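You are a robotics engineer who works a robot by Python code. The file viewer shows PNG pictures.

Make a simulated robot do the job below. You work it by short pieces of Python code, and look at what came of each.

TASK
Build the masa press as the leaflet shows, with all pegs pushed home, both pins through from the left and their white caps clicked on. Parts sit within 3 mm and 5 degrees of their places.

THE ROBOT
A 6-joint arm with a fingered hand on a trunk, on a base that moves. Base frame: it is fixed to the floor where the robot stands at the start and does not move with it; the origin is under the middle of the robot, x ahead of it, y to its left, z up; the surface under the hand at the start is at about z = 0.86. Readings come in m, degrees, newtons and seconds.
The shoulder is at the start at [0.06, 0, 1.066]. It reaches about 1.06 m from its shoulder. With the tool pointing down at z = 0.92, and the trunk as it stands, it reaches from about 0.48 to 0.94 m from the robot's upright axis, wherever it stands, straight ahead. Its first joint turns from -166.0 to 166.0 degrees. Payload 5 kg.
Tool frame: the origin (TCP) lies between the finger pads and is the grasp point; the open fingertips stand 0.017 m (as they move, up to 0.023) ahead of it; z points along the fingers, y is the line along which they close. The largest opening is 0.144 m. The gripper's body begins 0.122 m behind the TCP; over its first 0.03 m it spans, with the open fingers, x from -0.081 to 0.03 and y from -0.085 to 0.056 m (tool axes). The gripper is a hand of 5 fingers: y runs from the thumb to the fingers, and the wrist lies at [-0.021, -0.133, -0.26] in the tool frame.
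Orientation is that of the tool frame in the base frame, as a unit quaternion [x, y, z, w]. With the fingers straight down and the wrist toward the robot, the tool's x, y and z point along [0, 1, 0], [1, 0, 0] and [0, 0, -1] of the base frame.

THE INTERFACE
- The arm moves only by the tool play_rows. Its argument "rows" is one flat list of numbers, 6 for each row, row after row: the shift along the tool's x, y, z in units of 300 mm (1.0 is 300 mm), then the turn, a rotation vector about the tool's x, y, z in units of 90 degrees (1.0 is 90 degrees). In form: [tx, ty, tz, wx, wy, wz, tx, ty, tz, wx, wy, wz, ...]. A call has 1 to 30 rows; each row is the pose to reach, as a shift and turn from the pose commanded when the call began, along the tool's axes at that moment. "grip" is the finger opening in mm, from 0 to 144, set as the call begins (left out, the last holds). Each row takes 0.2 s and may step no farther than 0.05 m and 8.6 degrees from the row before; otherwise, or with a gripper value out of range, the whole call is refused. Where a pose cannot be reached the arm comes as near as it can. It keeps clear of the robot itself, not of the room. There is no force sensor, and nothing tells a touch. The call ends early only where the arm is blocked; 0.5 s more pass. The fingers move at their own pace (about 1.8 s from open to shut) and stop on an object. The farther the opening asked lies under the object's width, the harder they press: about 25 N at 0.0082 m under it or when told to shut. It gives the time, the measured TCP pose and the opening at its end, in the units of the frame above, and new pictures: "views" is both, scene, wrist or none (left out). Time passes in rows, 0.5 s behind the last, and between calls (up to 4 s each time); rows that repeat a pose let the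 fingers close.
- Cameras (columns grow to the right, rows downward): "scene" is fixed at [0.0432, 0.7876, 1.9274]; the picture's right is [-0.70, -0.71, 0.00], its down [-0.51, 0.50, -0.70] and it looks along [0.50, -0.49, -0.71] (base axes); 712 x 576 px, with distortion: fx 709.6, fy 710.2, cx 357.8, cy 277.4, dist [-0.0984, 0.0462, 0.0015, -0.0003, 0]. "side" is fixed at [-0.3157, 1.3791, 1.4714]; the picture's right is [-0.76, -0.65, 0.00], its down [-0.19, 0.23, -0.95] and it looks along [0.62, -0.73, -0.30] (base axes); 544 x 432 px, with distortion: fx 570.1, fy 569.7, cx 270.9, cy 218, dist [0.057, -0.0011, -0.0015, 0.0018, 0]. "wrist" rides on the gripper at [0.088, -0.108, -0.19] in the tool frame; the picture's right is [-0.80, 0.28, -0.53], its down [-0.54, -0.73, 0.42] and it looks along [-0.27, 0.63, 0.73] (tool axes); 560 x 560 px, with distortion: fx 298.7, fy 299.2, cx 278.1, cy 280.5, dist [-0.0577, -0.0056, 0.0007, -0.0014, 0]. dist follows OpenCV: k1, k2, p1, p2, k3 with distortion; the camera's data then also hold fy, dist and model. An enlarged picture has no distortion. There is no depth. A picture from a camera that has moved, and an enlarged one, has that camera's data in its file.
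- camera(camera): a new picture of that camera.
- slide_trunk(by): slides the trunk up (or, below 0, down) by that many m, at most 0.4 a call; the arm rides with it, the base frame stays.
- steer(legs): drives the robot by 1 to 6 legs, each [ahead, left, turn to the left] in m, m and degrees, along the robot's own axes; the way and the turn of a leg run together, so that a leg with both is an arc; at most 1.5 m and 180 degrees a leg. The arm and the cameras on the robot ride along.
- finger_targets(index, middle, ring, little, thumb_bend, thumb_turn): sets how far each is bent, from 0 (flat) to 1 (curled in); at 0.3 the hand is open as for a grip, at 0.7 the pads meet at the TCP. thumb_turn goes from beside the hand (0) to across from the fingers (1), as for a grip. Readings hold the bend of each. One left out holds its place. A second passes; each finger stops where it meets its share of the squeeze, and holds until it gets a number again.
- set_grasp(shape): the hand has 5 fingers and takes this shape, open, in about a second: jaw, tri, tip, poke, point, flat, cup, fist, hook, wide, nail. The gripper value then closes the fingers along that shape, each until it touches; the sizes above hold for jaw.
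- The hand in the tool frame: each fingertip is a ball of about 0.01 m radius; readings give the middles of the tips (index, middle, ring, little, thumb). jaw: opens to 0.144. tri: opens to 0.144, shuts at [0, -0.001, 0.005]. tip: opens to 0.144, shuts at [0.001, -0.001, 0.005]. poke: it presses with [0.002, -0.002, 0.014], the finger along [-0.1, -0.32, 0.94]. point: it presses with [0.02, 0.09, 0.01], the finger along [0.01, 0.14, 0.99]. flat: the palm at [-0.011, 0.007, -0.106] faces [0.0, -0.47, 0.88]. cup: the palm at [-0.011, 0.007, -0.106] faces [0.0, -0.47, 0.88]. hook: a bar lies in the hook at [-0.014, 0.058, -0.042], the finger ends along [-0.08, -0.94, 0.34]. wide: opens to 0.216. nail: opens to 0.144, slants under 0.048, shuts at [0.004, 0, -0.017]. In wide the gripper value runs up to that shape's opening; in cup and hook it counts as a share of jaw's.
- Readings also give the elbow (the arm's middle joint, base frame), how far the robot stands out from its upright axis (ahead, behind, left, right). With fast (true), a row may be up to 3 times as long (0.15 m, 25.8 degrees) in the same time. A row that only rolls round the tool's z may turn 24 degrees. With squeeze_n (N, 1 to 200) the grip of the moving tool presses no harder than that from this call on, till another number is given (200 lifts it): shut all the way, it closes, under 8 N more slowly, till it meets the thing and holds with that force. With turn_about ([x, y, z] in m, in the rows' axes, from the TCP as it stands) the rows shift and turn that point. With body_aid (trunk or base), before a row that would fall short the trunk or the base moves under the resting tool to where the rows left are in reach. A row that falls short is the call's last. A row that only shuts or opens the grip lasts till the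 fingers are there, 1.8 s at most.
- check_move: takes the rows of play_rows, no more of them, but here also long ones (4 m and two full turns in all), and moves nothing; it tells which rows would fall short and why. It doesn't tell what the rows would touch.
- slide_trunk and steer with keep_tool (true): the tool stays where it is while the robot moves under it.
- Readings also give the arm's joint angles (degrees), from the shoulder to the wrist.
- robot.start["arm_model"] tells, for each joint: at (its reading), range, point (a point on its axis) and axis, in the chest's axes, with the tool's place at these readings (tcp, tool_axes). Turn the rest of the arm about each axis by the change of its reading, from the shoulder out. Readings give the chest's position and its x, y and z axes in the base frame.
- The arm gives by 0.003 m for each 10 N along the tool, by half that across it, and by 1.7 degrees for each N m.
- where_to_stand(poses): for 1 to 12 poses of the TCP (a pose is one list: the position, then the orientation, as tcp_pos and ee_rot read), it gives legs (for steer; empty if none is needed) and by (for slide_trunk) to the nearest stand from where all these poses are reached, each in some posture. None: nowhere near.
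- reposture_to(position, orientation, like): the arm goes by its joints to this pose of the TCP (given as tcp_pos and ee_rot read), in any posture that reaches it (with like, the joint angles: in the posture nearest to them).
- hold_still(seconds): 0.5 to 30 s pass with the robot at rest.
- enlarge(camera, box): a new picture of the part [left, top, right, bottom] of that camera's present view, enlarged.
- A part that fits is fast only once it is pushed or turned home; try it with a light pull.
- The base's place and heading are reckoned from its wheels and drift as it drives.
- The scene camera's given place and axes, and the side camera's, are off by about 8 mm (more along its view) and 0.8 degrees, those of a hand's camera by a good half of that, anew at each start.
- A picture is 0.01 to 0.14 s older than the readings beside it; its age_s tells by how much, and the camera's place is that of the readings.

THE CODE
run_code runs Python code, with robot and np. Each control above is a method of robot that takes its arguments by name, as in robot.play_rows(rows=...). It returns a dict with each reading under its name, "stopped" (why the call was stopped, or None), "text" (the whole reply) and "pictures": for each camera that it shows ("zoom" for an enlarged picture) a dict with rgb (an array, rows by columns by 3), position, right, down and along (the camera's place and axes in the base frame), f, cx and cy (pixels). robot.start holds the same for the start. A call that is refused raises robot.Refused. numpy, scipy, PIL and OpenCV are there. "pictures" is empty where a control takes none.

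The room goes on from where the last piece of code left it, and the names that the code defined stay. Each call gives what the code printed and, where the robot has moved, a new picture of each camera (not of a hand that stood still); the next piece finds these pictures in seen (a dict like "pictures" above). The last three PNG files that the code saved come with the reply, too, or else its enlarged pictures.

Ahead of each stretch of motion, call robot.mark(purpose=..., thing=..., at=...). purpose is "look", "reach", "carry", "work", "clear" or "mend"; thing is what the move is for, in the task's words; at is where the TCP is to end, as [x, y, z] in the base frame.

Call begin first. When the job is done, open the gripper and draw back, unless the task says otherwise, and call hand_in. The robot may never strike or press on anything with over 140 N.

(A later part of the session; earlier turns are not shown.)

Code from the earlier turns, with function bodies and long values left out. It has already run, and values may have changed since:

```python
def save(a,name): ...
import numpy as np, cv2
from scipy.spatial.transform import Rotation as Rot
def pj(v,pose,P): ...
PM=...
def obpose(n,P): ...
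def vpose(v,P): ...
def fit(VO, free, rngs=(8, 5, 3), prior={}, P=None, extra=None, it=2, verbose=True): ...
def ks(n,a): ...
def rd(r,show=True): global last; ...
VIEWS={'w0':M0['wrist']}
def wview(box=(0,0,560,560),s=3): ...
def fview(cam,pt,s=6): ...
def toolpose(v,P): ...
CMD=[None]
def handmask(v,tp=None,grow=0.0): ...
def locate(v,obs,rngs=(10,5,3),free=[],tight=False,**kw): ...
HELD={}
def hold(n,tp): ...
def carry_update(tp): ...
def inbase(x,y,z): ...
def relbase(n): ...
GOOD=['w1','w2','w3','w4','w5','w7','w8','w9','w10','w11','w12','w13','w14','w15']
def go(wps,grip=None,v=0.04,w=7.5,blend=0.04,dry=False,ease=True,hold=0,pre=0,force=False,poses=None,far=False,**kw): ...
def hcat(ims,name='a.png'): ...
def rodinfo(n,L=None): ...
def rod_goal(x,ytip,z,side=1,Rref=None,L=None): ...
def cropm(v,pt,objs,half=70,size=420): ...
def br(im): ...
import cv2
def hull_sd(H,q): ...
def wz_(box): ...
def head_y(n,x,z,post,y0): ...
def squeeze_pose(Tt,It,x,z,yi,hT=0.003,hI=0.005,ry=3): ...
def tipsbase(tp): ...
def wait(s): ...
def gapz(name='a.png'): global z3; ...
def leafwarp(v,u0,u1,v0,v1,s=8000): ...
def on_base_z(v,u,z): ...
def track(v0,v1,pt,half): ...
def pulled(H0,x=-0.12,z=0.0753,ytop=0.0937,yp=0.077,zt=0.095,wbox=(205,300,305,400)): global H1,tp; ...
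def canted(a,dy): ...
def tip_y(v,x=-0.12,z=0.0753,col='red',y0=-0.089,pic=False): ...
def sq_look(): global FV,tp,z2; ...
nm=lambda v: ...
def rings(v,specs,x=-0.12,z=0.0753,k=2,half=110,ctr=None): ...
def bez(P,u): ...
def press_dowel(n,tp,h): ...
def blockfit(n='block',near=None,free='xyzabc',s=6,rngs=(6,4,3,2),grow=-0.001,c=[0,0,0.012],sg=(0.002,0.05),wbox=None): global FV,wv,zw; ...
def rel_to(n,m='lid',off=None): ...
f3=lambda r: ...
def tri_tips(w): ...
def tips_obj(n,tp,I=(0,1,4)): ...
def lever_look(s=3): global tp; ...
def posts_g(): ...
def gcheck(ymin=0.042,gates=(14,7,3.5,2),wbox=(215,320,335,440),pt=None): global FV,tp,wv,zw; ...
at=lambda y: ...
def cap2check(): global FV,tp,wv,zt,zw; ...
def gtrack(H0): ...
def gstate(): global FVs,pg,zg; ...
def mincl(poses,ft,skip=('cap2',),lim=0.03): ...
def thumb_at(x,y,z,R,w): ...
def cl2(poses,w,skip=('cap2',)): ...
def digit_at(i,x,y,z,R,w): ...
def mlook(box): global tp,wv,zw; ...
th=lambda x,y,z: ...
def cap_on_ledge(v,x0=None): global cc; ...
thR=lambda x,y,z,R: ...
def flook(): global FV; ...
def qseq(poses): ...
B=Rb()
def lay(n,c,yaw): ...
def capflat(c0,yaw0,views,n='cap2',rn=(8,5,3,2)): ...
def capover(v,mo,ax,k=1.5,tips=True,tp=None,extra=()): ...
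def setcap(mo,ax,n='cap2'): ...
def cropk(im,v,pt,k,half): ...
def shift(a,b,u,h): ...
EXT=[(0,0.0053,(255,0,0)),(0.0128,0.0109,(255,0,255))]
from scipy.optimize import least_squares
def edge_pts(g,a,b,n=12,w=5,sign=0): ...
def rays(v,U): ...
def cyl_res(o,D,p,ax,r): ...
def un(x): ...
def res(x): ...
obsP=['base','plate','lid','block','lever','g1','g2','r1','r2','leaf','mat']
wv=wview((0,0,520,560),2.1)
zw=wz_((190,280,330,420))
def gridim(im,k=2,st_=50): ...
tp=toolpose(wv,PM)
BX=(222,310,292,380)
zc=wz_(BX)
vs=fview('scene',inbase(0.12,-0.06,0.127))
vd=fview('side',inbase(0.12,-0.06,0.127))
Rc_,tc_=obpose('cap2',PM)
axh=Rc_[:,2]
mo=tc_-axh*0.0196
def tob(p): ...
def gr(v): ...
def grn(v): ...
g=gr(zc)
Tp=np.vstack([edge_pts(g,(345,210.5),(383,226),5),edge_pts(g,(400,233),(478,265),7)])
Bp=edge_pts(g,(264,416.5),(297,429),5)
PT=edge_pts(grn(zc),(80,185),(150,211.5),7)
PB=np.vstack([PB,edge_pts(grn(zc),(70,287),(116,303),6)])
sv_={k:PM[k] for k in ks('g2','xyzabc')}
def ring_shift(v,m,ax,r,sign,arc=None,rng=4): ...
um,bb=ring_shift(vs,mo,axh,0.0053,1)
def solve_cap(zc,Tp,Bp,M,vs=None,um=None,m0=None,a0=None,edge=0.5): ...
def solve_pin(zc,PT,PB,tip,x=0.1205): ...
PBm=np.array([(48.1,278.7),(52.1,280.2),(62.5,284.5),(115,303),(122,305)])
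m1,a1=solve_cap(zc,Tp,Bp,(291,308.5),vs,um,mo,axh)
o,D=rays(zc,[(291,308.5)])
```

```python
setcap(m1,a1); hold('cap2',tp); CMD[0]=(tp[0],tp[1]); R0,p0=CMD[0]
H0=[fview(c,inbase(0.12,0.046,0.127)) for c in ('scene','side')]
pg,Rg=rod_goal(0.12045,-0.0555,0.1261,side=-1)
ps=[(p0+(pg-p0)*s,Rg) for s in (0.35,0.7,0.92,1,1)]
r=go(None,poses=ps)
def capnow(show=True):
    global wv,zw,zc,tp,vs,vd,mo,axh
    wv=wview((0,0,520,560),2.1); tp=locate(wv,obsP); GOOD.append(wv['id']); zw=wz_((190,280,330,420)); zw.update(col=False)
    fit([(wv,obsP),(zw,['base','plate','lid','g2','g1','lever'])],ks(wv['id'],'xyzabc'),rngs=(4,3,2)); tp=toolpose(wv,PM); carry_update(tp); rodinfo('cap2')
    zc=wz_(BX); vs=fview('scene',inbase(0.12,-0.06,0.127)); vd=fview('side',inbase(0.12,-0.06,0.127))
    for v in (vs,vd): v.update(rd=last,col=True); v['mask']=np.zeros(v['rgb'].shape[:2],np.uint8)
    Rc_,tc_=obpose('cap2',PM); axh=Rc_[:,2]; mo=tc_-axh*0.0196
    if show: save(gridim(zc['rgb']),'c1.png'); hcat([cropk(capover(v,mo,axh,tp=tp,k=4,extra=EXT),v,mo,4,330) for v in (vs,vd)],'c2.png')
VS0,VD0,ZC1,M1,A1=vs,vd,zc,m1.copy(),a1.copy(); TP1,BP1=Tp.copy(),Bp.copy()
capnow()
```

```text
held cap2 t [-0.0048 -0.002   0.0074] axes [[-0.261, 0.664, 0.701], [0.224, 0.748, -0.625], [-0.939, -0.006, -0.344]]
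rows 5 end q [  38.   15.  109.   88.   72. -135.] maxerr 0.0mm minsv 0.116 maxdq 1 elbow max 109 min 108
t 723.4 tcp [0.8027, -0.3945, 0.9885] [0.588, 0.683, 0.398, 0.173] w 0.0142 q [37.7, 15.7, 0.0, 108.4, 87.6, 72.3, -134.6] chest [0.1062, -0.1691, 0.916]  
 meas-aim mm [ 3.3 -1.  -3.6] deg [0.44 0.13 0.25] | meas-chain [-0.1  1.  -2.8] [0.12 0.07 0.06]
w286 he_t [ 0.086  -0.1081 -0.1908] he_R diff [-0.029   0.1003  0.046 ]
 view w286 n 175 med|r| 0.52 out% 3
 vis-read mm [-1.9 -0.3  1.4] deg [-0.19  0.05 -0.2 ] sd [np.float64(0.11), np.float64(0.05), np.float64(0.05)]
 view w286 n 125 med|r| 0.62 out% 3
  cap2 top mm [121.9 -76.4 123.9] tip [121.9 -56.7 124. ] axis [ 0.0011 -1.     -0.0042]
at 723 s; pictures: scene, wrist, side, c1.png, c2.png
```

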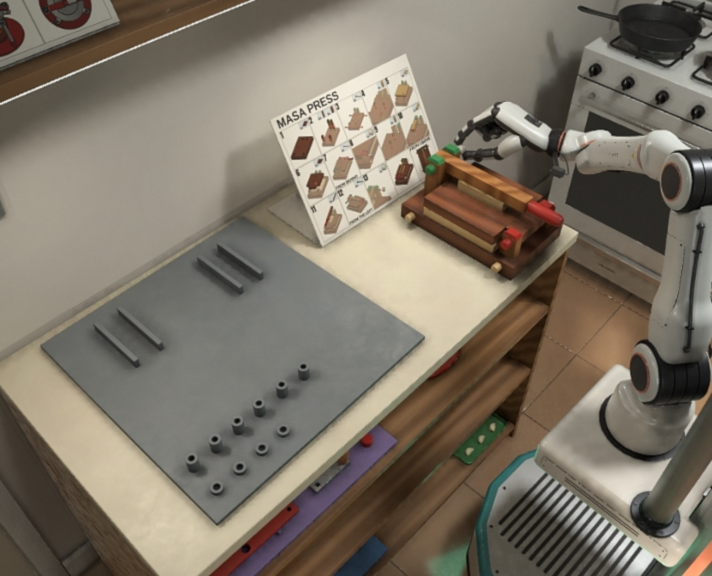

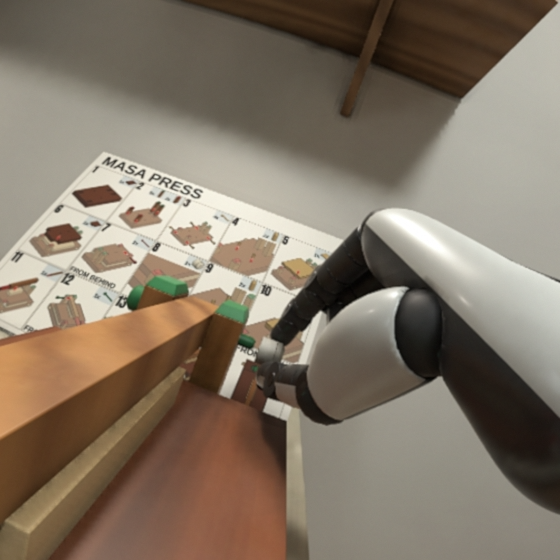

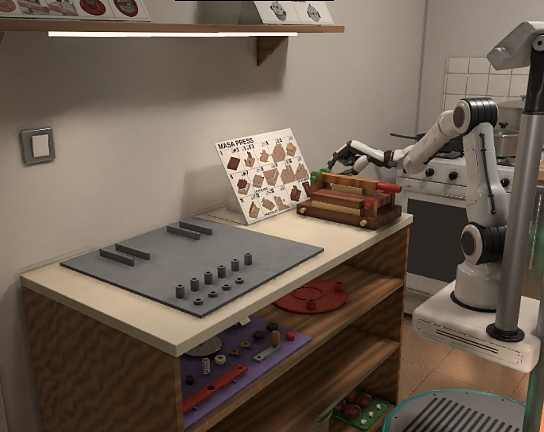

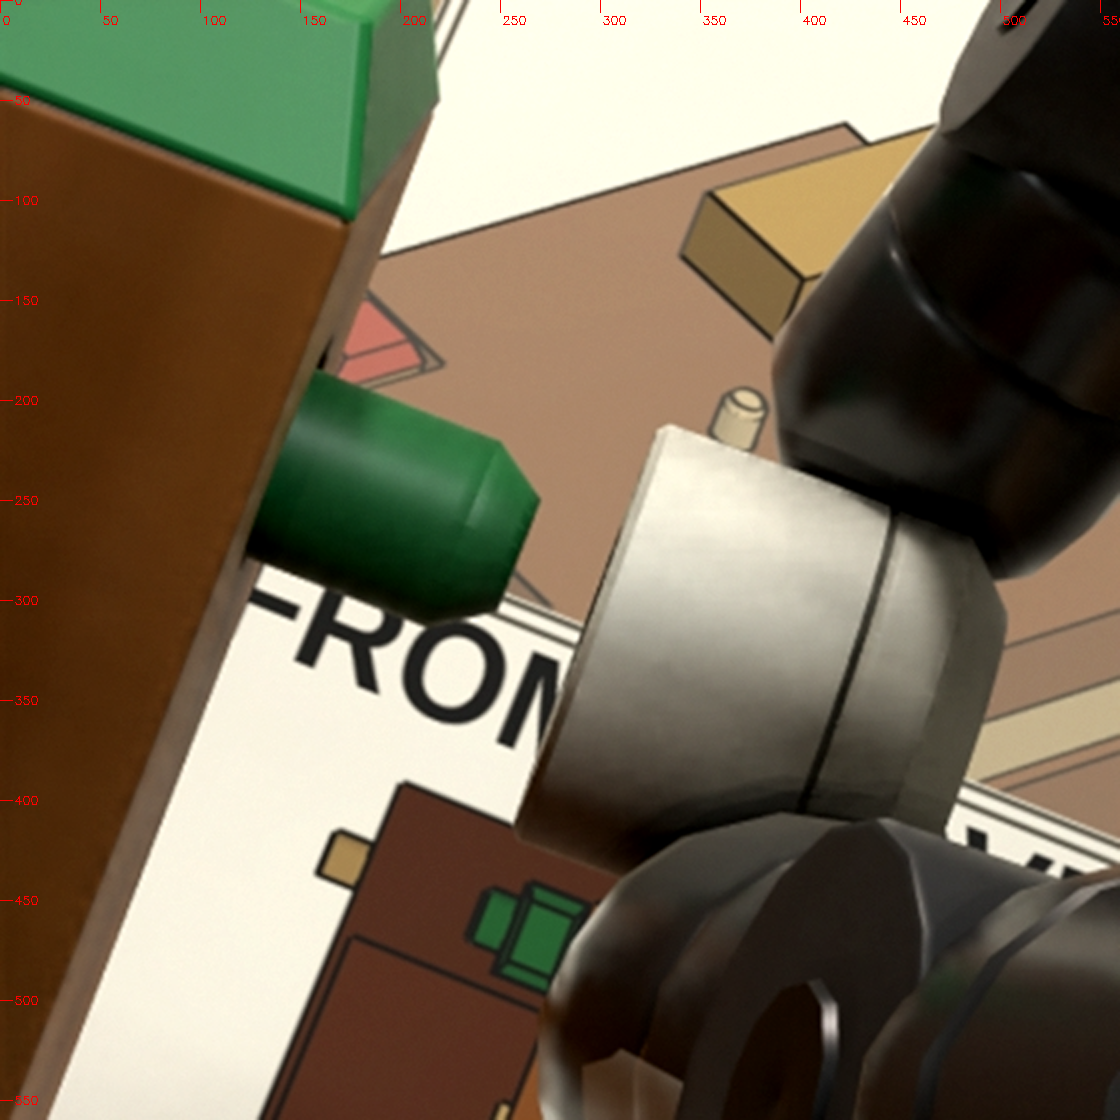

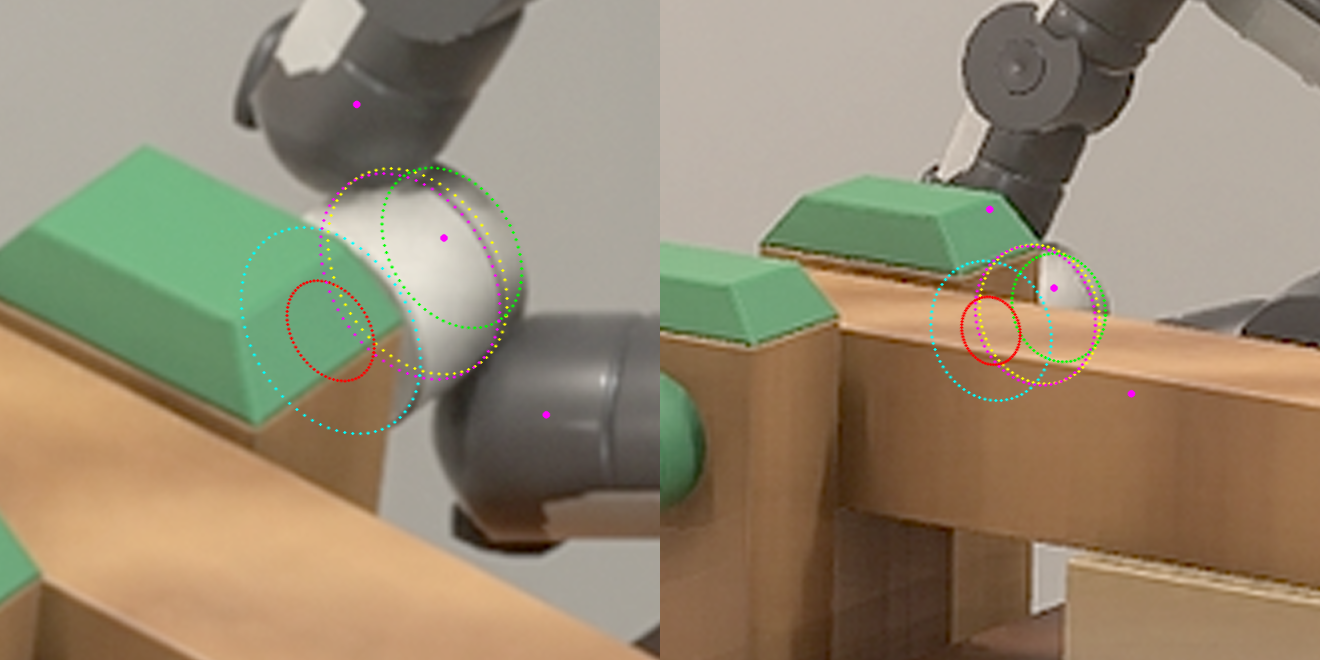

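```python
vsl=[v for v in VIEWS.values() if 'chain' in v['rd']]
rows=[]
for a,b in zip(vsl[:-1],vsl[1:]):
    if a['st']!=b['st'] or a['rd'].get('ep')!=b['rd'].get('ep') or a['id'] not in GOOD or b['id'] not in GOOD: continue
    Tk=np.linalg.inv(a['rd']['chain'])@b['rd']['chain']; d=np.linalg.norm(Tk[:3,3])
    if d>0.016 or a['rd']['clock']==b['rd']['clock']: continue
    Ra_,ta=toolpose(a,PM); Rb2,tb2=toolpose(b,PM); cmd=Ra_@Tk[:3,3]; e=(tb2-ta)-cmd
    rr=np.array(b['rd']['tcp_pos'])-a['rd']['tcp_pos']
    rows.append((b['id'],round(b['rd']['clock']-a['rd']['clock'],1),(cmd*1000).round(1).tolist(),round(np.degrees(Rot.from_matrix(Tk[:3,:3]).magnitude()),1),(e*1000).round(1).tolist()))
for x in rows[-70:]: print(x)
```

```text
('w69', 2.1, [-0.0, 0.0, -0.0], np.float64(0.0), [-0.1, 0.0, 0.1])
('w76', 1.9, [0.0, 0.0, -0.0], np.float64(0.0), [0.0, -0.0, 0.0])
('w78', 1.1, [2.0, 1.5, -15.7], np.float64(0.0), [1.6, 0.1, 4.1])
('w79', 1.1, [-0.9, -0.8, -0.0], np.float64(0.0), [0.6, 0.5, -4.5])
('w85', 2.0, [0.0, 0.0, 9.0], np.float64(0.0), [0.5, -1.1, -1.4])
('w86', 0.9, [0.0, 0.0, 0.0], np.float64(0.0), [-0.0, -0.0, -0.0])
('w88', 1.5, [0.0, -0.0, 0.0], np.float64(0.0), [0.2, -2.7, 3.6])
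('w91', 2.6, [-0.0, -0.0, -0.0], np.float64(0.0), [0.0, -0.1, 0.2])
('w92', 1.3, [-0.0, -0.0, -0.0], np.float64(0.0), [0.0, -0.0, -0.0])
('w97', 0.7, [2.9, -8.5, 0.8], np.float64(2.3), [-0.3, -0.8, -0.4])
('w98', 1.3, [-0.0, -0.0, 0.0], np.float64(0.0), [-0.7, 0.2, 0.7])
('w102', 2.4, [1.9, -11.6, -10.5], np.float64(10.0), [0.7, 1.4, 0.3])
('w103', 2.4, [-11.5, -1.6, -7.3], np.float64(5.4), [-0.1, -0.0, 0.6])
('w104', 2.3, [0.8, -9.2, -4.3], np.float64(10.0), [0.7, -0.5, 0.1])
('w109', 2.4, [5.4, 12.5, -8.1], np.float64(0.9), [0.6, -1.6, -0.4])
('w116', 2.4, [4.3, -6.4, 1.3], np.float64(2.5), [-0.1, 1.5, 0.4])
('w117', 1.4, [0.0, -0.0, -0.0], np.float64(0.0), [-0.2, 0.4, -1.5])
('w120', 0.5, [0.0, 0.0, 0.0], np.float64(0.0), [-0.5, -0.6, -0.7])
('w122', 1.6, [-0.0, 0.0, -0.0], np.float64(0.0), [0.4, -0.3, 1.8])
('w128', 3.5, [0.0, 0.0, -0.0], np.float64(0.0), [0.2, 0.1, -0.1])
('w145', 1.0, [0.4, -4.8, -0.0], np.float64(0.6), [-0.1, 1.7, -0.7])
('w146', 3.8, [0.4, -5.0, -0.2], np.float64(7.0), [-0.2, -1.9, 0.4])
('w156', 1.1, [5.6, -2.4, -0.0], np.float64(0.0), [-0.4, -0.8, -0.6])
('w161', 0.7, [4.5, 0.2, -0.0], np.float64(0.0), [-0.6, -0.4, -0.1])
('w162', 0.7, [3.2, 0.1, -0.0], np.float64(0.0), [-0.2, 0.0, 0.7])
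('w165', 1.2, [0.9, -2.7, -0.4], np.float64(0.0), [-0.5, -0.3, -0.2])
('w167', 1.9, [-0.9, -13.3, 2.1], np.float64(1.4), [-0.9, -0.2, 0.0])
('w168', 1.5, [1.1, 1.1, -1.6], np.float64(5.9), [-0.5, 0.4, 0.5])
('w169', 1.0, [-0.0, -0.0, 0.0], np.float64(0.0), [0.1, -0.1, 0.1])
('w170', 1.0, [0.1, -1.8, -0.2], np.float64(2.4), [0.5, 0.4, -0.5])
('w175', 0.6, [0.1, -2.0, 0.0], np.float64(0.0), [0.0, 1.0, 0.0])
('w178', 3.5, [7.0, 1.1, -3.0], np.float64(0.1), [-0.2, -0.4, -1.2])
('w182', 0.8, [0.3, 5.5, 0.8], np.float64(0.0), [0.1, -0.9, 1.1])
('w185', 1.4, [-0.0, -0.0, 0.0], np.float64(0.0), [-0.1, -0.8, -1.3])
('w189', 0.9, [-0.1, 4.0, 1.0], np.float64(0.0), [-0.7, -0.3, 1.0])
('w190', 1.6, [0.0, 0.0, 0.0], np.float64(0.0), [-0.0, -0.0, -0.2])
('w191', 1.0, [-0.0, 0.0, -0.0], np.float64(0.0), [0.0, -0.0, 0.0])
('w192', 1.8, [0.0, -0.0, -0.0], np.float64(0.0), [1.1, -3.8, 2.9])
('w193', 2.4, [-2.2, -1.3, 2.0], np.float64(1.2), [-0.8, 1.8, -1.0])
('w194', 1.3, [-0.0, 0.0, 0.0], np.float64(0.0), [0.3, 1.3, -1.8])
('w197', 0.7, [0.1, -3.5, -0.0], np.float64(0.0), [0.1, 0.1, -0.9])
('w198', 1.1, [-1.1, -2.0, -1.4], np.float64(7.0), [-1.1, -1.0, 0.6])
('w199', 1.3, [0.7, -8.1, 0.3], np.float64(5.4), [0.3, -0.1, 0.4])
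('w201', 1.6, [-0.9, 14.6, -0.2], np.float64(0.8), [-0.2, 0.1, -0.1])
('w205', 0.9, [-0.6, -5.0, -0.5], np.float64(0.0), [0.2, -0.1, -0.4])
('w206', 1.1, [0.2, -4.0, -0.0], np.float64(0.0), [0.1, 0.7, -0.3])
('w207', 1.3, [1.5, -0.2, -0.0], np.float64(1.2), [-0.9, 0.8, -0.3])
('w208', 2.5, [0.0, 0.0, 0.0], np.float64(0.0), [0.0, -2.3, 1.5])
('w211', 1.3, [-0.0, 0.0, 0.0], np.float64(0.0), [0.2, 1.1, -1.8])
('w217', 1.7, [0.0, 0.0, 0.0], np.float64(0.0), [0.3, 0.1, 0.6])
('w219', 1.0, [3.2, 3.4, -8.8], np.float64(1.3), [1.8, 1.0, 0.3])
('w220', 1.3, [-1.2, -0.7, -11.4], np.float64(0.0), [-0.5, -0.4, -0.6])
('w225', 1.9, [0.0, 0.0, 0.0], np.float64(0.0), [-0.0, 0.0, 0.2])
('w227', 0.8, [1.2, -3.2, -4.4], np.float64(1.7), [-0.4, 0.0, -0.1])
('w228', 1.2, [0.3, 0.2, -10.2], np.float64(0.0), [0.4, -1.1, 1.0])
('w232', 1.9, [0.0, 0.0, -0.0], np.float64(0.0), [-0.3, -0.5, -0.0])
('w235', 0.7, [2.9, -0.4, -4.3], np.float64(0.5), [0.2, -0.9, 1.3])
('w236', 1.3, [-0.5, 1.2, -10.5], np.float64(0.2), [1.1, 0.1, 1.1])
('w248', 1.2, [0.7, 0.7, -6.2], np.float64(0.0), [0.5, 0.1, 1.4])
('w252', 1.9, [0.0, -0.0, -0.0], np.float64(0.0), [0.0, -0.3, -0.1])
('w255', 0.9, [0.2, -10.6, 1.1], np.float64(2.5), [-0.7, 0.5, 0.0])
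('w257', 1.4, [1.0, -12.0, 0.0], np.float64(0.0), [0.5, -0.6, -0.4])
('w263', 1.7, [-0.0, 0.0, -0.0], np.float64(0.0), [-0.0, 0.1, 0.2])
('w265', 1.1, [-1.1, 13.7, 0.7], np.float64(1.9), [1.4, -0.4, -0.6])
('w266', 1.4, [-1.2, 13.5, 0.6], np.float64(0.0), [-0.6, 0.6, -0.6])
('w272', 1.9, [4.1, 10.2, -0.0], np.float64(0.0), [0.8, -0.7, 1.7])
('w277', 1.7, [0.0, 0.0, 0.0], np.float64(0.0), [0.2, -0.5, -0.1])
('w281', 3.1, [0.8, -5.6, 0.8], np.float64(69.7), [-1.6, 0.1, 3.2])
('w284', 3.0, [0.0, -0.0, 0.0], np.float64(0.0), [0.2, -0.3, -0.3])
('w286', 1.1, [1.6, 10.4, -0.7], np.float64(1.5), [1.5, -1.2, -2.1])
at 723 s; pictures: none, as the robot has not moved
```

```python
def sil(v,m,a,r,s0,s1,side):
    o=vpose(v,PM)[1]; out=[]
    for s in (s0,s1):
        p=m+a*s; d=(p-o)/np.linalg.norm(p-o); n=np.cross(d,a); n/=np.linalg.norm(n); n*=np.sign(n[2])*side; out.append(pj(v,vpose(v,PM),np.array([p+n*r]))[0][0])
    return out
def col_edge(v,a,b,n,w):
    im=cv2.GaussianBlur(v['rgb'].astype(np.float32),(0,0),1.0); a=np.array(a);b=np.array(b); d=(b-a)/np.linalg.norm(b-a); nn=np.array([-d[1],d[0]]); ts=np.arange(-w,w+0.01,0.25); ss=np.linspace(0,1,n); G_=[]
    for s in ss:
        P=(a+(b-a)*s)[None,None]+ts[:,None,None]*nn+np.linspace(-2,2,5)[None,:,None]*d
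        pr=np.sqrt(cv2.remap(im,P[...,0].astype(np.float32),P[...,1].astype(np.float32),cv2.INTER_CUBIC).clip(0).mean(1)+4); G_.append(np.linalg.norm(np.gradient(pr,axis=0),axis=1))
    G_=np.array(G_); Gs=np.sqrt(G_); L=np.linalg.norm(b-a); best=(-1,)
    for sl in np.arange(-0.05,0.0501,0.002):
        off=sl*L*(ss-0.5); sc=np.mean([np.interp(ts+off[i],ts,Gs[i],0,0) for i in range(n)],0); k=sc.argmax()
        if sc[k]>best[0]: best=(sc[k],ts[k],sl)
    return np.array([a+(b-a)*s+nn*(best[1]+best[2]*L*(s-0.5)) for s in (0,0.5,1)])
def scene_shift(v0,m0,a0,v,m,a):
    c0=pj(v0,vpose(v0,PM),np.array([m0+a0*0.013]))[0][0]; c1=pj(v,vpose(v,PM),np.array([m+a*0.013]))[0][0]
    A_=cv2.GaussianBlur(gr(v0),(0,0),0.6); B_=cv2.GaussianBlur(gr(v),(0,0),0.6); X,Y=np.meshgrid(np.arange(SW[0],SW[1],0.5),np.arange(SW[2],SW[3],0.5)); f=lambda I,c:cv2.remap(I,(X+c[0]).astype(np.float32),(Y+c[1]).astype(np.float32),cv2.INTER_CUBIC)
    T=f(A_,c0); T=(T-T.mean())/T.std(); best=(-9,)
    for stp,rg,cen in ((0.5,7,None),(0.1,0.6,1)):
        bx,by=best[1:] if cen else (0,0)
        for dx in bx+np.arange(-rg,rg+.01,stp):
            for dy in by+np.arange(-rg,rg+.01,stp):
                J=f(B_,c1+[dx,dy]); sc=((J-J.mean())/J.std()*T).mean()
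                if sc>best[0]: best=(sc,dx,dy)
    return c1+best[1:],np.round(best,3)
SW=[6,32,-24,14]
def capmeas(ptip=None,eng=0.0):
    global mo,axh,PQ
    Tp=col_edge(zc,*sil(zc,mo,axh,0.011,0.0012,0.0155,1),16,12); Bp=col_edge(zc,*sil(zc,mo,axh,0.011,0.001,0.0045,-1),5,12)
    t=sil(zc,mo,axh,0.0095,0,0,1)[0]; b=sil(zc,mo,axh,0.0095,0,0,-1)[0]; Mp=col_edge(zc,t,b,24,8)
    us,bb=scene_shift(VS0,M1,A1,vs,mo,axh)
    o,DT=rays(zc,Tp); _,DB=rays(zc,Bp[1:2]); _,DM=rays(zc,Mp); m0,a0=mo.copy(),axh.copy(); e1=np.cross(a0,[0,0,1.]); e1/=np.linalg.norm(e1); e2=np.cross(a0,e1)
    def un(x): a=a0+x[3]*e1+x[4]*e2; return m0+x[:3],a/np.linalg.norm(a)
    def res(x):
        m,a=un(x); d=(m-o)/np.linalg.norm(m-o); dep=np.linalg.norm(m-o)
        return np.concatenate([cyl_res(o,DT,m,a,0.011)/0.00005,cyl_res(o,DB,m,a,0.011)/0.0002,((o+DM*dep-m)@a+0.0001)/0.0001,[(d@a-np.radians(0.5))/0.012,(m-m0)@d/0.0015],(pj(vs,vpose(vs,PM),np.array([m+a*0.013]))[0][0]-us)/0.5])
    s=least_squares(res,np.zeros(5),x_scale=[1e-3]*3+[0.01]*2); mo,axh=un(s.x); print('CAP mouth',tob(mo).round(2),'axis',(B.T@axh).round(4),'res',s.fun.round(1),'scene',bb)
    setcap(mo,axh); hold('cap2',tp)
    a=-B[:,1]; y1=min(0.0085,(-0.040-tob(mo)[1]/1000-0.001)); m=inbase(0.1205,-0.040,0.1259); im=gridim(zc['rgb']); allp=[Tp,Bp,Mp]
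    if y1>0.002:
        PT=col_edge(zc,*sil(zc,m,a,0.00495,0.001,y1,1),8,8); PB=col_edge(zc,*sil(zc,m,a,0.00495,0.001,y1,-1),8,8); allp+=[PT,PB]; _,DT=rays(zc,PT); _,DB=rays(zc,PB)
        s=least_squares(lambda q:np.r_[cyl_res(o,DT,inbase(0.1205,-0.05,q[0]),a,q[1]),cyl_res(o,DB,inbase(0.1205,-0.05,q[0]),a,q[1])]*1e4,[0.126,0.005],x_scale=1e-3); PQ=s.x; print('PIN z,r',(s.x*1000).round(2))
        d=(mo-o)/np.linalg.norm(mo-o); n=np.cross(d,a); n*=np.sign(n[2])/np.linalg.norm(n); print('cap above pin across the ray mm',round((mo-inbase(0.1205,-0.05,s.x[0]))@n*1000,2))
    for P in allp:
        for q in P: cv2.circle(im,tuple(np.int32(((q+0.5)*2-0.5)*16)),40,(0,255,255),1,cv2.LINE_AA,4)
    save(im,'c1.png')
capmeas()
```

```text
CAP mouth [121.98 -57.2  123.41] axis [ 0.0056 -0.9998  0.0179] res [-0.   0.1  0.2 -0.7  0.   0.2  0.4  0.   0.2  0.5 -2.2] scene [0.971 0.    1.   ]
held cap2 t [-0.0053 -0.0019  0.0074] axes [[-0.256, 0.666, 0.701], [0.245, 0.746, -0.619], [-0.935, 0.013, -0.354]]
PIN z,r [125.94   4.91]
cap above pin across the ray mm -2.03
at 723 s; pictures: c1.png
```

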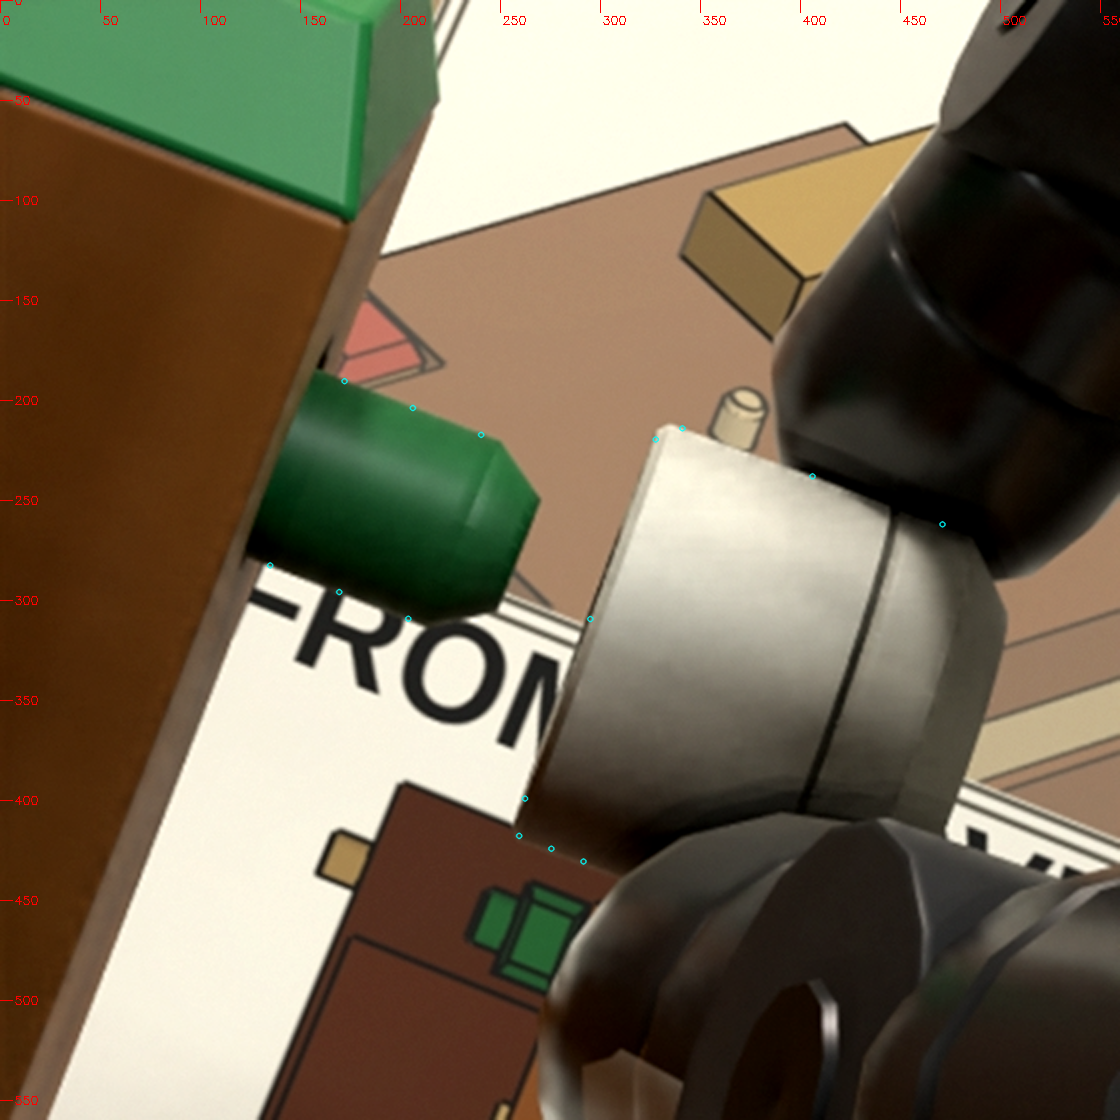

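```python
def nudge(d,rot=None,n=2,hold_=1):
    R0,p0=CMD[0]; m=p0+R0@(HELD['t']-HELD['R'][:,2]*0.0196); Rr=np.eye(3) if rot is None else Rot.from_rotvec(B@np.radians(rot)).as_matrix()
    p1=m+B@(np.array(d)/1000)+Rr@(p0-m); ps=[(p0+(p1-p0)*s,Rr@R0) for s in np.arange(1,n+1)/n]+[(p1,Rr@R0)]*hold_
    return go(None,poses=ps)
CMD[0]=(tp[0],tp[1])
r=nudge([-1.4,3.4,2.6],rot=[0.6,0,0]); capnow(False); capmeas(); print(r['fingertips'][0],r['fingertips'][4])
```

```text
rows 3 end q [  38.   15.  109.   88.   72. -134.] maxerr 0.0mm minsv 0.116 maxdq 1 elbow max 109 min 109
t 724.1 tcp [0.8013, -0.3904, 0.993] [0.587, 0.681, 0.401, 0.175] w 0.0142 q [37.6, 15.1, 0.0, 109.2, 88.1, 72.5, -134.9] chest [0.1062, -0.169, 0.916]  
 meas-aim mm [1.8 0.9 0.7] deg [-0.2 -0.5  0.1] | meas-chain [-0.1  1.2 -0.1] [-0.26 -0.35 -0.02]
w287 he_t [ 0.0861 -0.1098 -0.1903] he_R diff [0.0033 0.2813 0.1672]
 view w287 n 170 med|r| 0.47 out% 3
 vis-read mm [-2.8 -0.5 -0.3] deg [ 0.    0.11 -0.13] sd [np.float64(0.14), np.float64(0.05), np.float64(0.05)]
 view w287 n 117 med|r| 0.53 out% 3
  cap2 top mm [119.8 -72.9 126.6] tip [119.7 -53.3 126.4] axis [ 0.005  -0.9999  0.0113]
CAP mouth [119.62 -53.28 126.48] axis [ 0.0036 -1.      0.0077] res [-0.4  0.2  0.7  0.1  0.8  0.2 -0.4 -0.  -0.   0.6 -2.2] scene [ 0.975 -0.2    1.2  ]
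held cap2 t [-0.0053 -0.002   0.0074] axes [[-0.259, 0.661, 0.704], [0.24, 0.75, -0.616], [-0.935, 0.01, -0.353]]
PIN z,r [125.95   4.9 ]
cap above pin across the ray mm 0.27
[0.002, 0.0157, 0.0062] [-0.0007, -0.0203, 0.0045]
at 724 s; pictures: scene, wrist, side, c1.png
```

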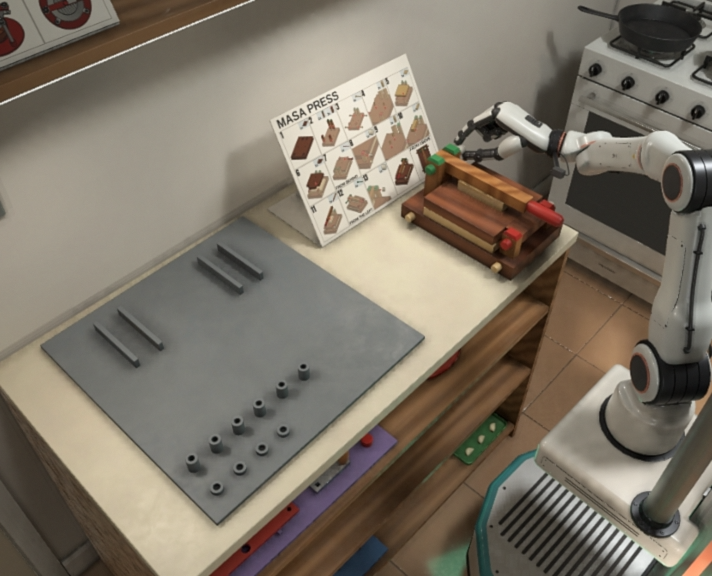

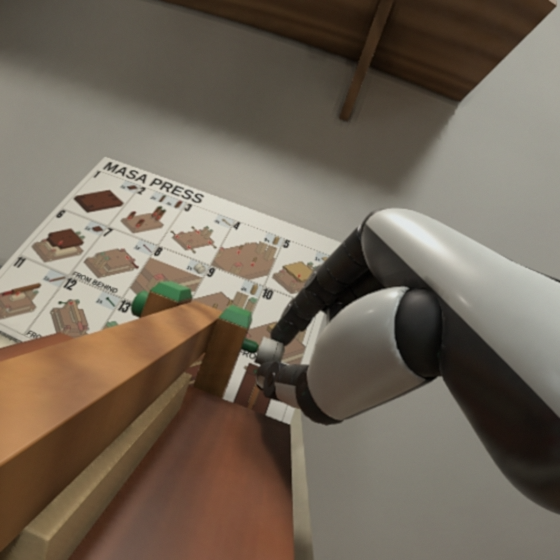

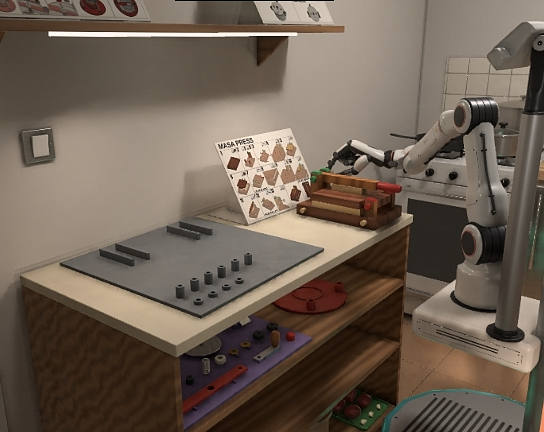

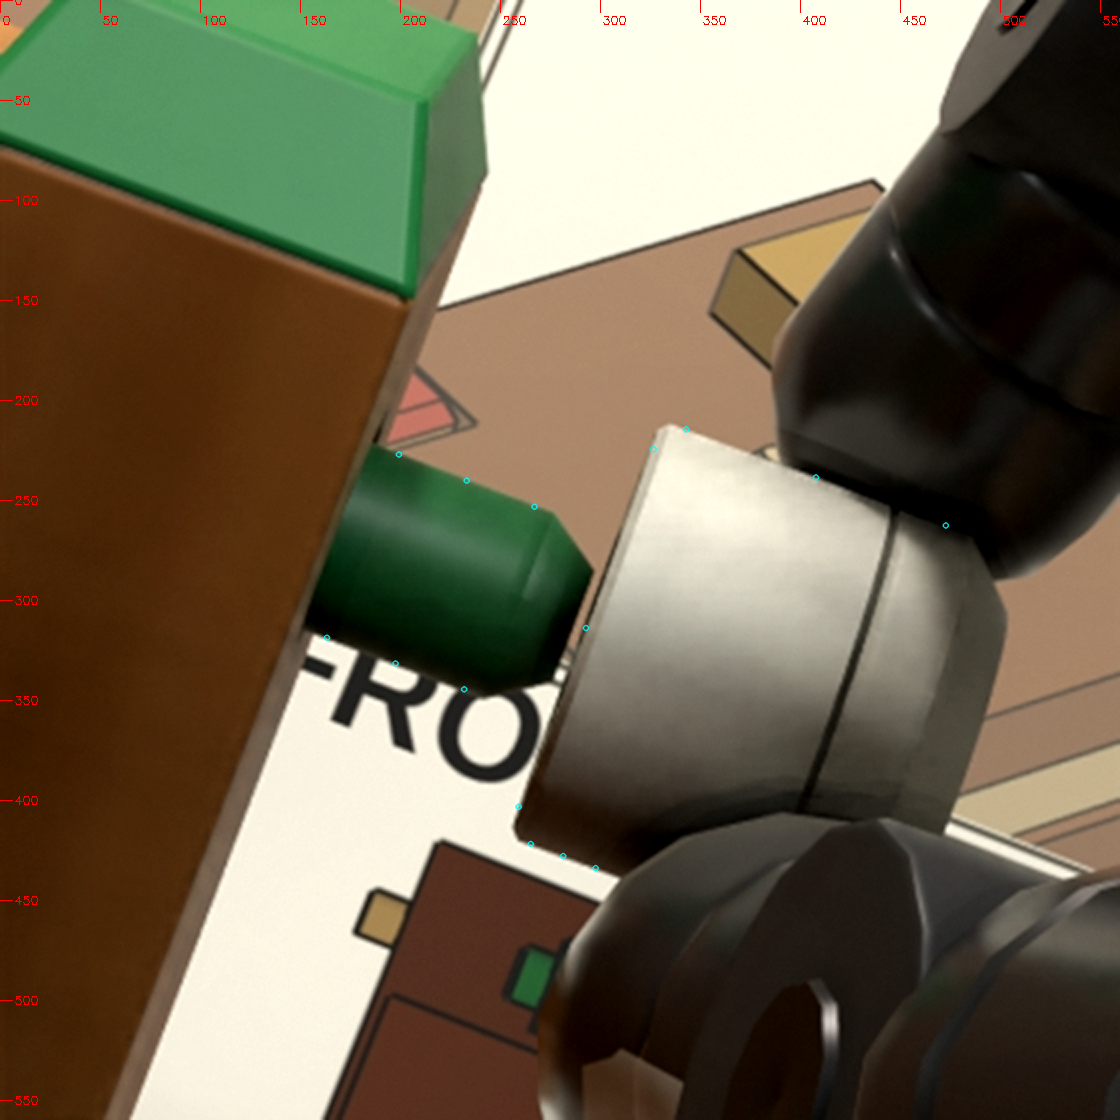

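```python
r=nudge([0.6,2.4,-0.3]); capnow(False); capmeas(); H1=gtrack(H0)
```

```text
rows 3 end q [  38.   15.  110.   88.   72. -134.] maxerr 0.0mm minsv 0.116 maxdq 1 elbow max 110 min 109
t 725.0 tcp [0.8025, -0.3885, 0.9924] [0.587, 0.681, 0.402, 0.174] w 0.0142 q [37.3, 15.0, 0.0, 109.4, 88.4, 72.3, -134.9] chest [0.1062, -0.1691, 0.916]  
 meas-aim mm [2.3 0.5 0.4] deg [-0.05 -0.48  0.17] | meas-chain [ 0.5  0.5 -0.4] [-0.11 -0.3   0.04]
w288 he_t [ 0.0875 -0.1083 -0.1907] he_R diff [0.0922 0.154  0.0527]
 view w288 n 171 med|r| 0.46 out% 5
 vis-read mm [-3.3 -0.1  0.2] deg [-0.13  0.13 -0.18] sd [np.float64(0.13), np.float64(0.05), np.float64(0.05)]
 view w288 n 101 med|r| 0.62 out% 3
  cap2 top mm [120.4 -70.5 126.5] tip [120.3 -50.9 126.4] axis [ 0.0039 -1.      0.0074]
CAP mouth [120.32 -50.92 126.38] axis [ 0.004  -1.      0.0062] res [-0.3  0.2  0.6  0.1  0.7  0.2 -0.3 -0.   0.   0.6 -2.1] scene [ 0.969 -0.4    1.1  ]
held cap2 t [-0.0053 -0.002   0.0075] axes [[-0.259, 0.661, 0.704], [0.239, 0.75, -0.617], [-0.936, 0.009, -0.352]]
PIN z,r [125.93   4.92]
cap above pin across the ray mm 0.39
   scene head dy (0.0, 1.0) g1 dy (0.0, 1.0) g2 dy (0.81, 0.96)
   side head dy (0.0, 1.0) g1 dy (0.0, 1.0) g2 dy (10.71, 0.95)
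at 725 s; pictures: scene, wrist, side, c1.png
```

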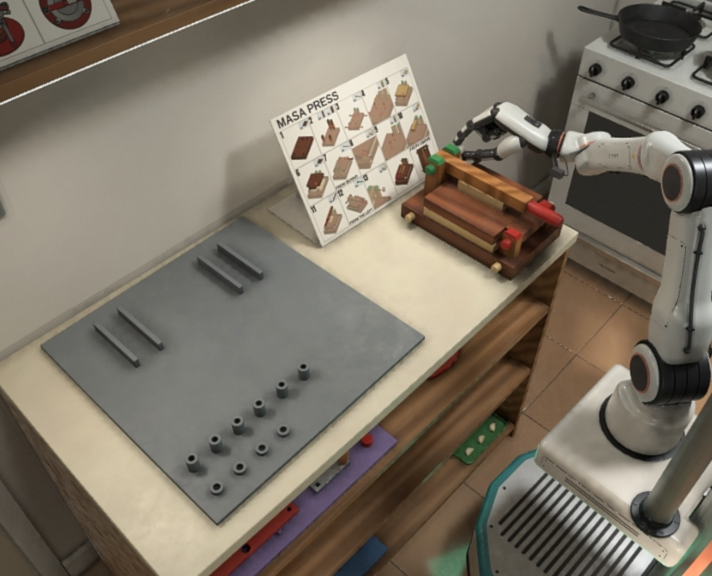

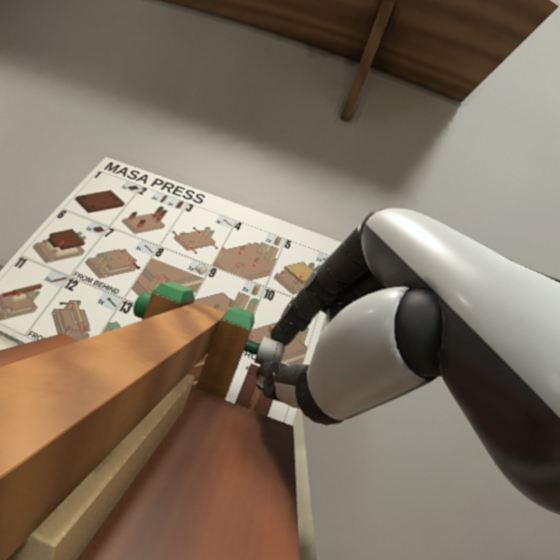

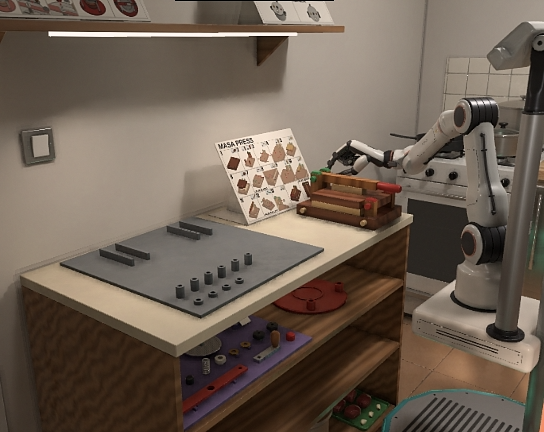

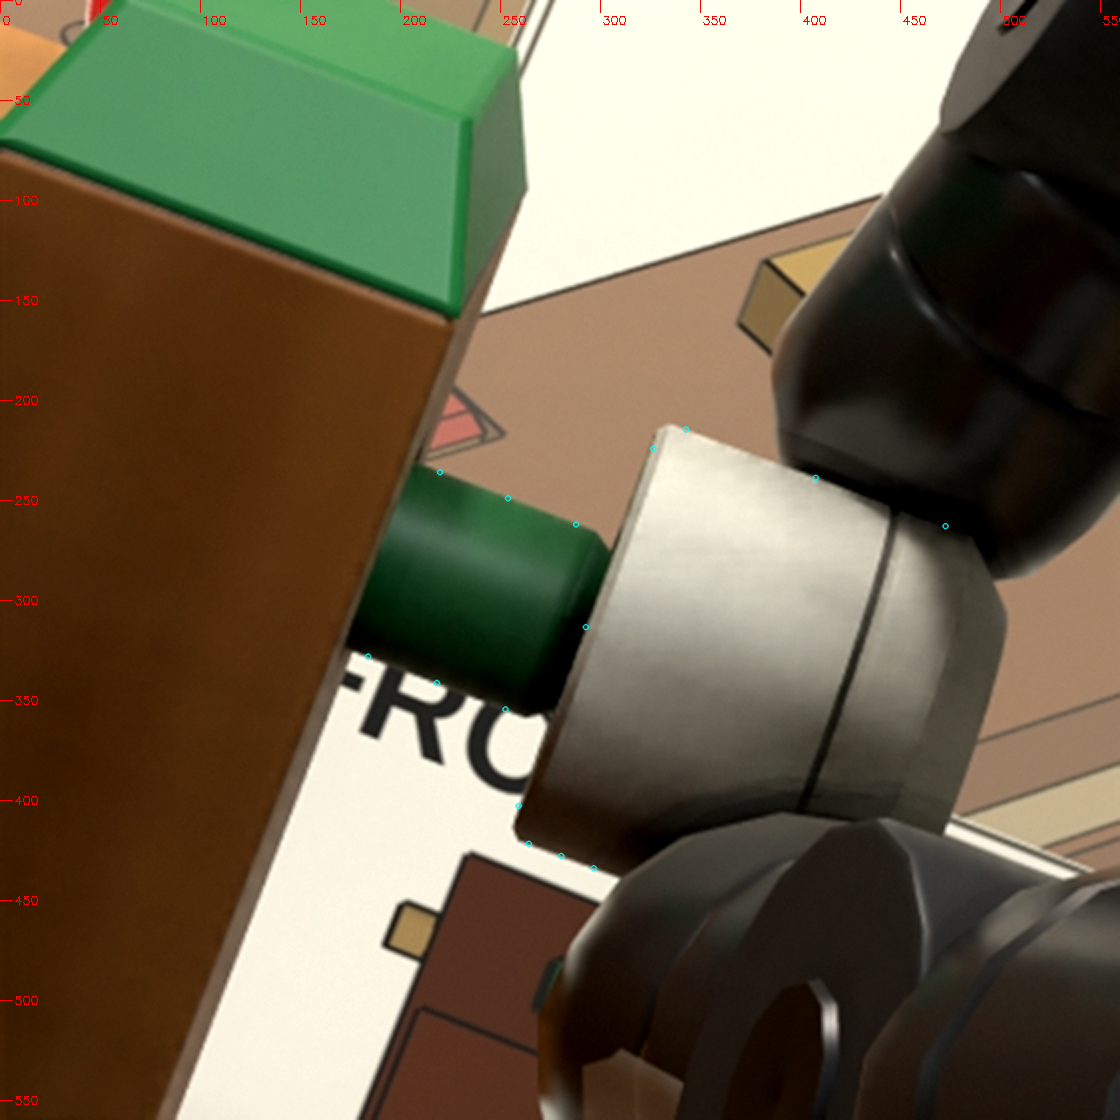

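```python
r=nudge([0.05,2.0,-0.38]); capnow(False); capmeas(); H1=gtrack(H0)
```

```text
rows 3 end q [  37.   15.  110.   88.   72. -134.] maxerr 0.0mm minsv 0.116 maxdq 0 elbow max 110 min 110
t 725.7 tcp [0.8031, -0.3873, 0.9927] [0.587, 0.681, 0.402, 0.174] w 0.0142 q [37.1, 14.9, 0.0, 109.4, 88.5, 72.1, -134.8] chest [0.1062, -0.1691, 0.916]  
 meas-aim mm [ 2.9 -0.3  1.1] deg [-0.05 -0.48  0.17] | meas-chain [ 1.1 -0.   0.1] [-0.1  -0.28  0.04]
w289 he_t [ 0.0876 -0.1077 -0.1905] he_R diff [0.1474 0.2361 0.1064]
 view w289 n 172 med|r| 0.49 out% 4
 vis-read mm [-2.9 -0.   0.1] deg [-0.13  0.12 -0.18] sd [np.float64(0.15), np.float64(0.05), np.float64(0.05)]
 view w289 n 103 med|r| 0.6 out% 5
  cap2 top mm [121.4 -69.3 126.6] tip [121.3 -49.6 126.5] axis [ 0.004 -1.     0.006]
CAP mouth [121.22 -49.68 126.52] axis [ 0.0047 -1.      0.008 ] res [-0.1  0.2  0.4  0.1  0.4  0.2  0.   0.  -0.   0.5 -2.1] scene [ 0.944 -0.1    1.   ]
held cap2 t [-0.0053 -0.002   0.0074] axes [[-0.258, 0.661, 0.704], [0.241, 0.75, -0.616], [-0.936, 0.011, -0.353]]
PIN z,r [126.08   4.9 ]
cap above pin across the ray mm 0.62
   scene head dy (0.07, 1.0) g1 dy (0.0, 1.0) g2 dy (1.97, 0.83)
   side head dy (0.0, 1.0) g1 dy (0.0, 1.0) g2 dy (12.48, 0.94)
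at 726 s; pictures: scene, wrist, side, c1.png
```

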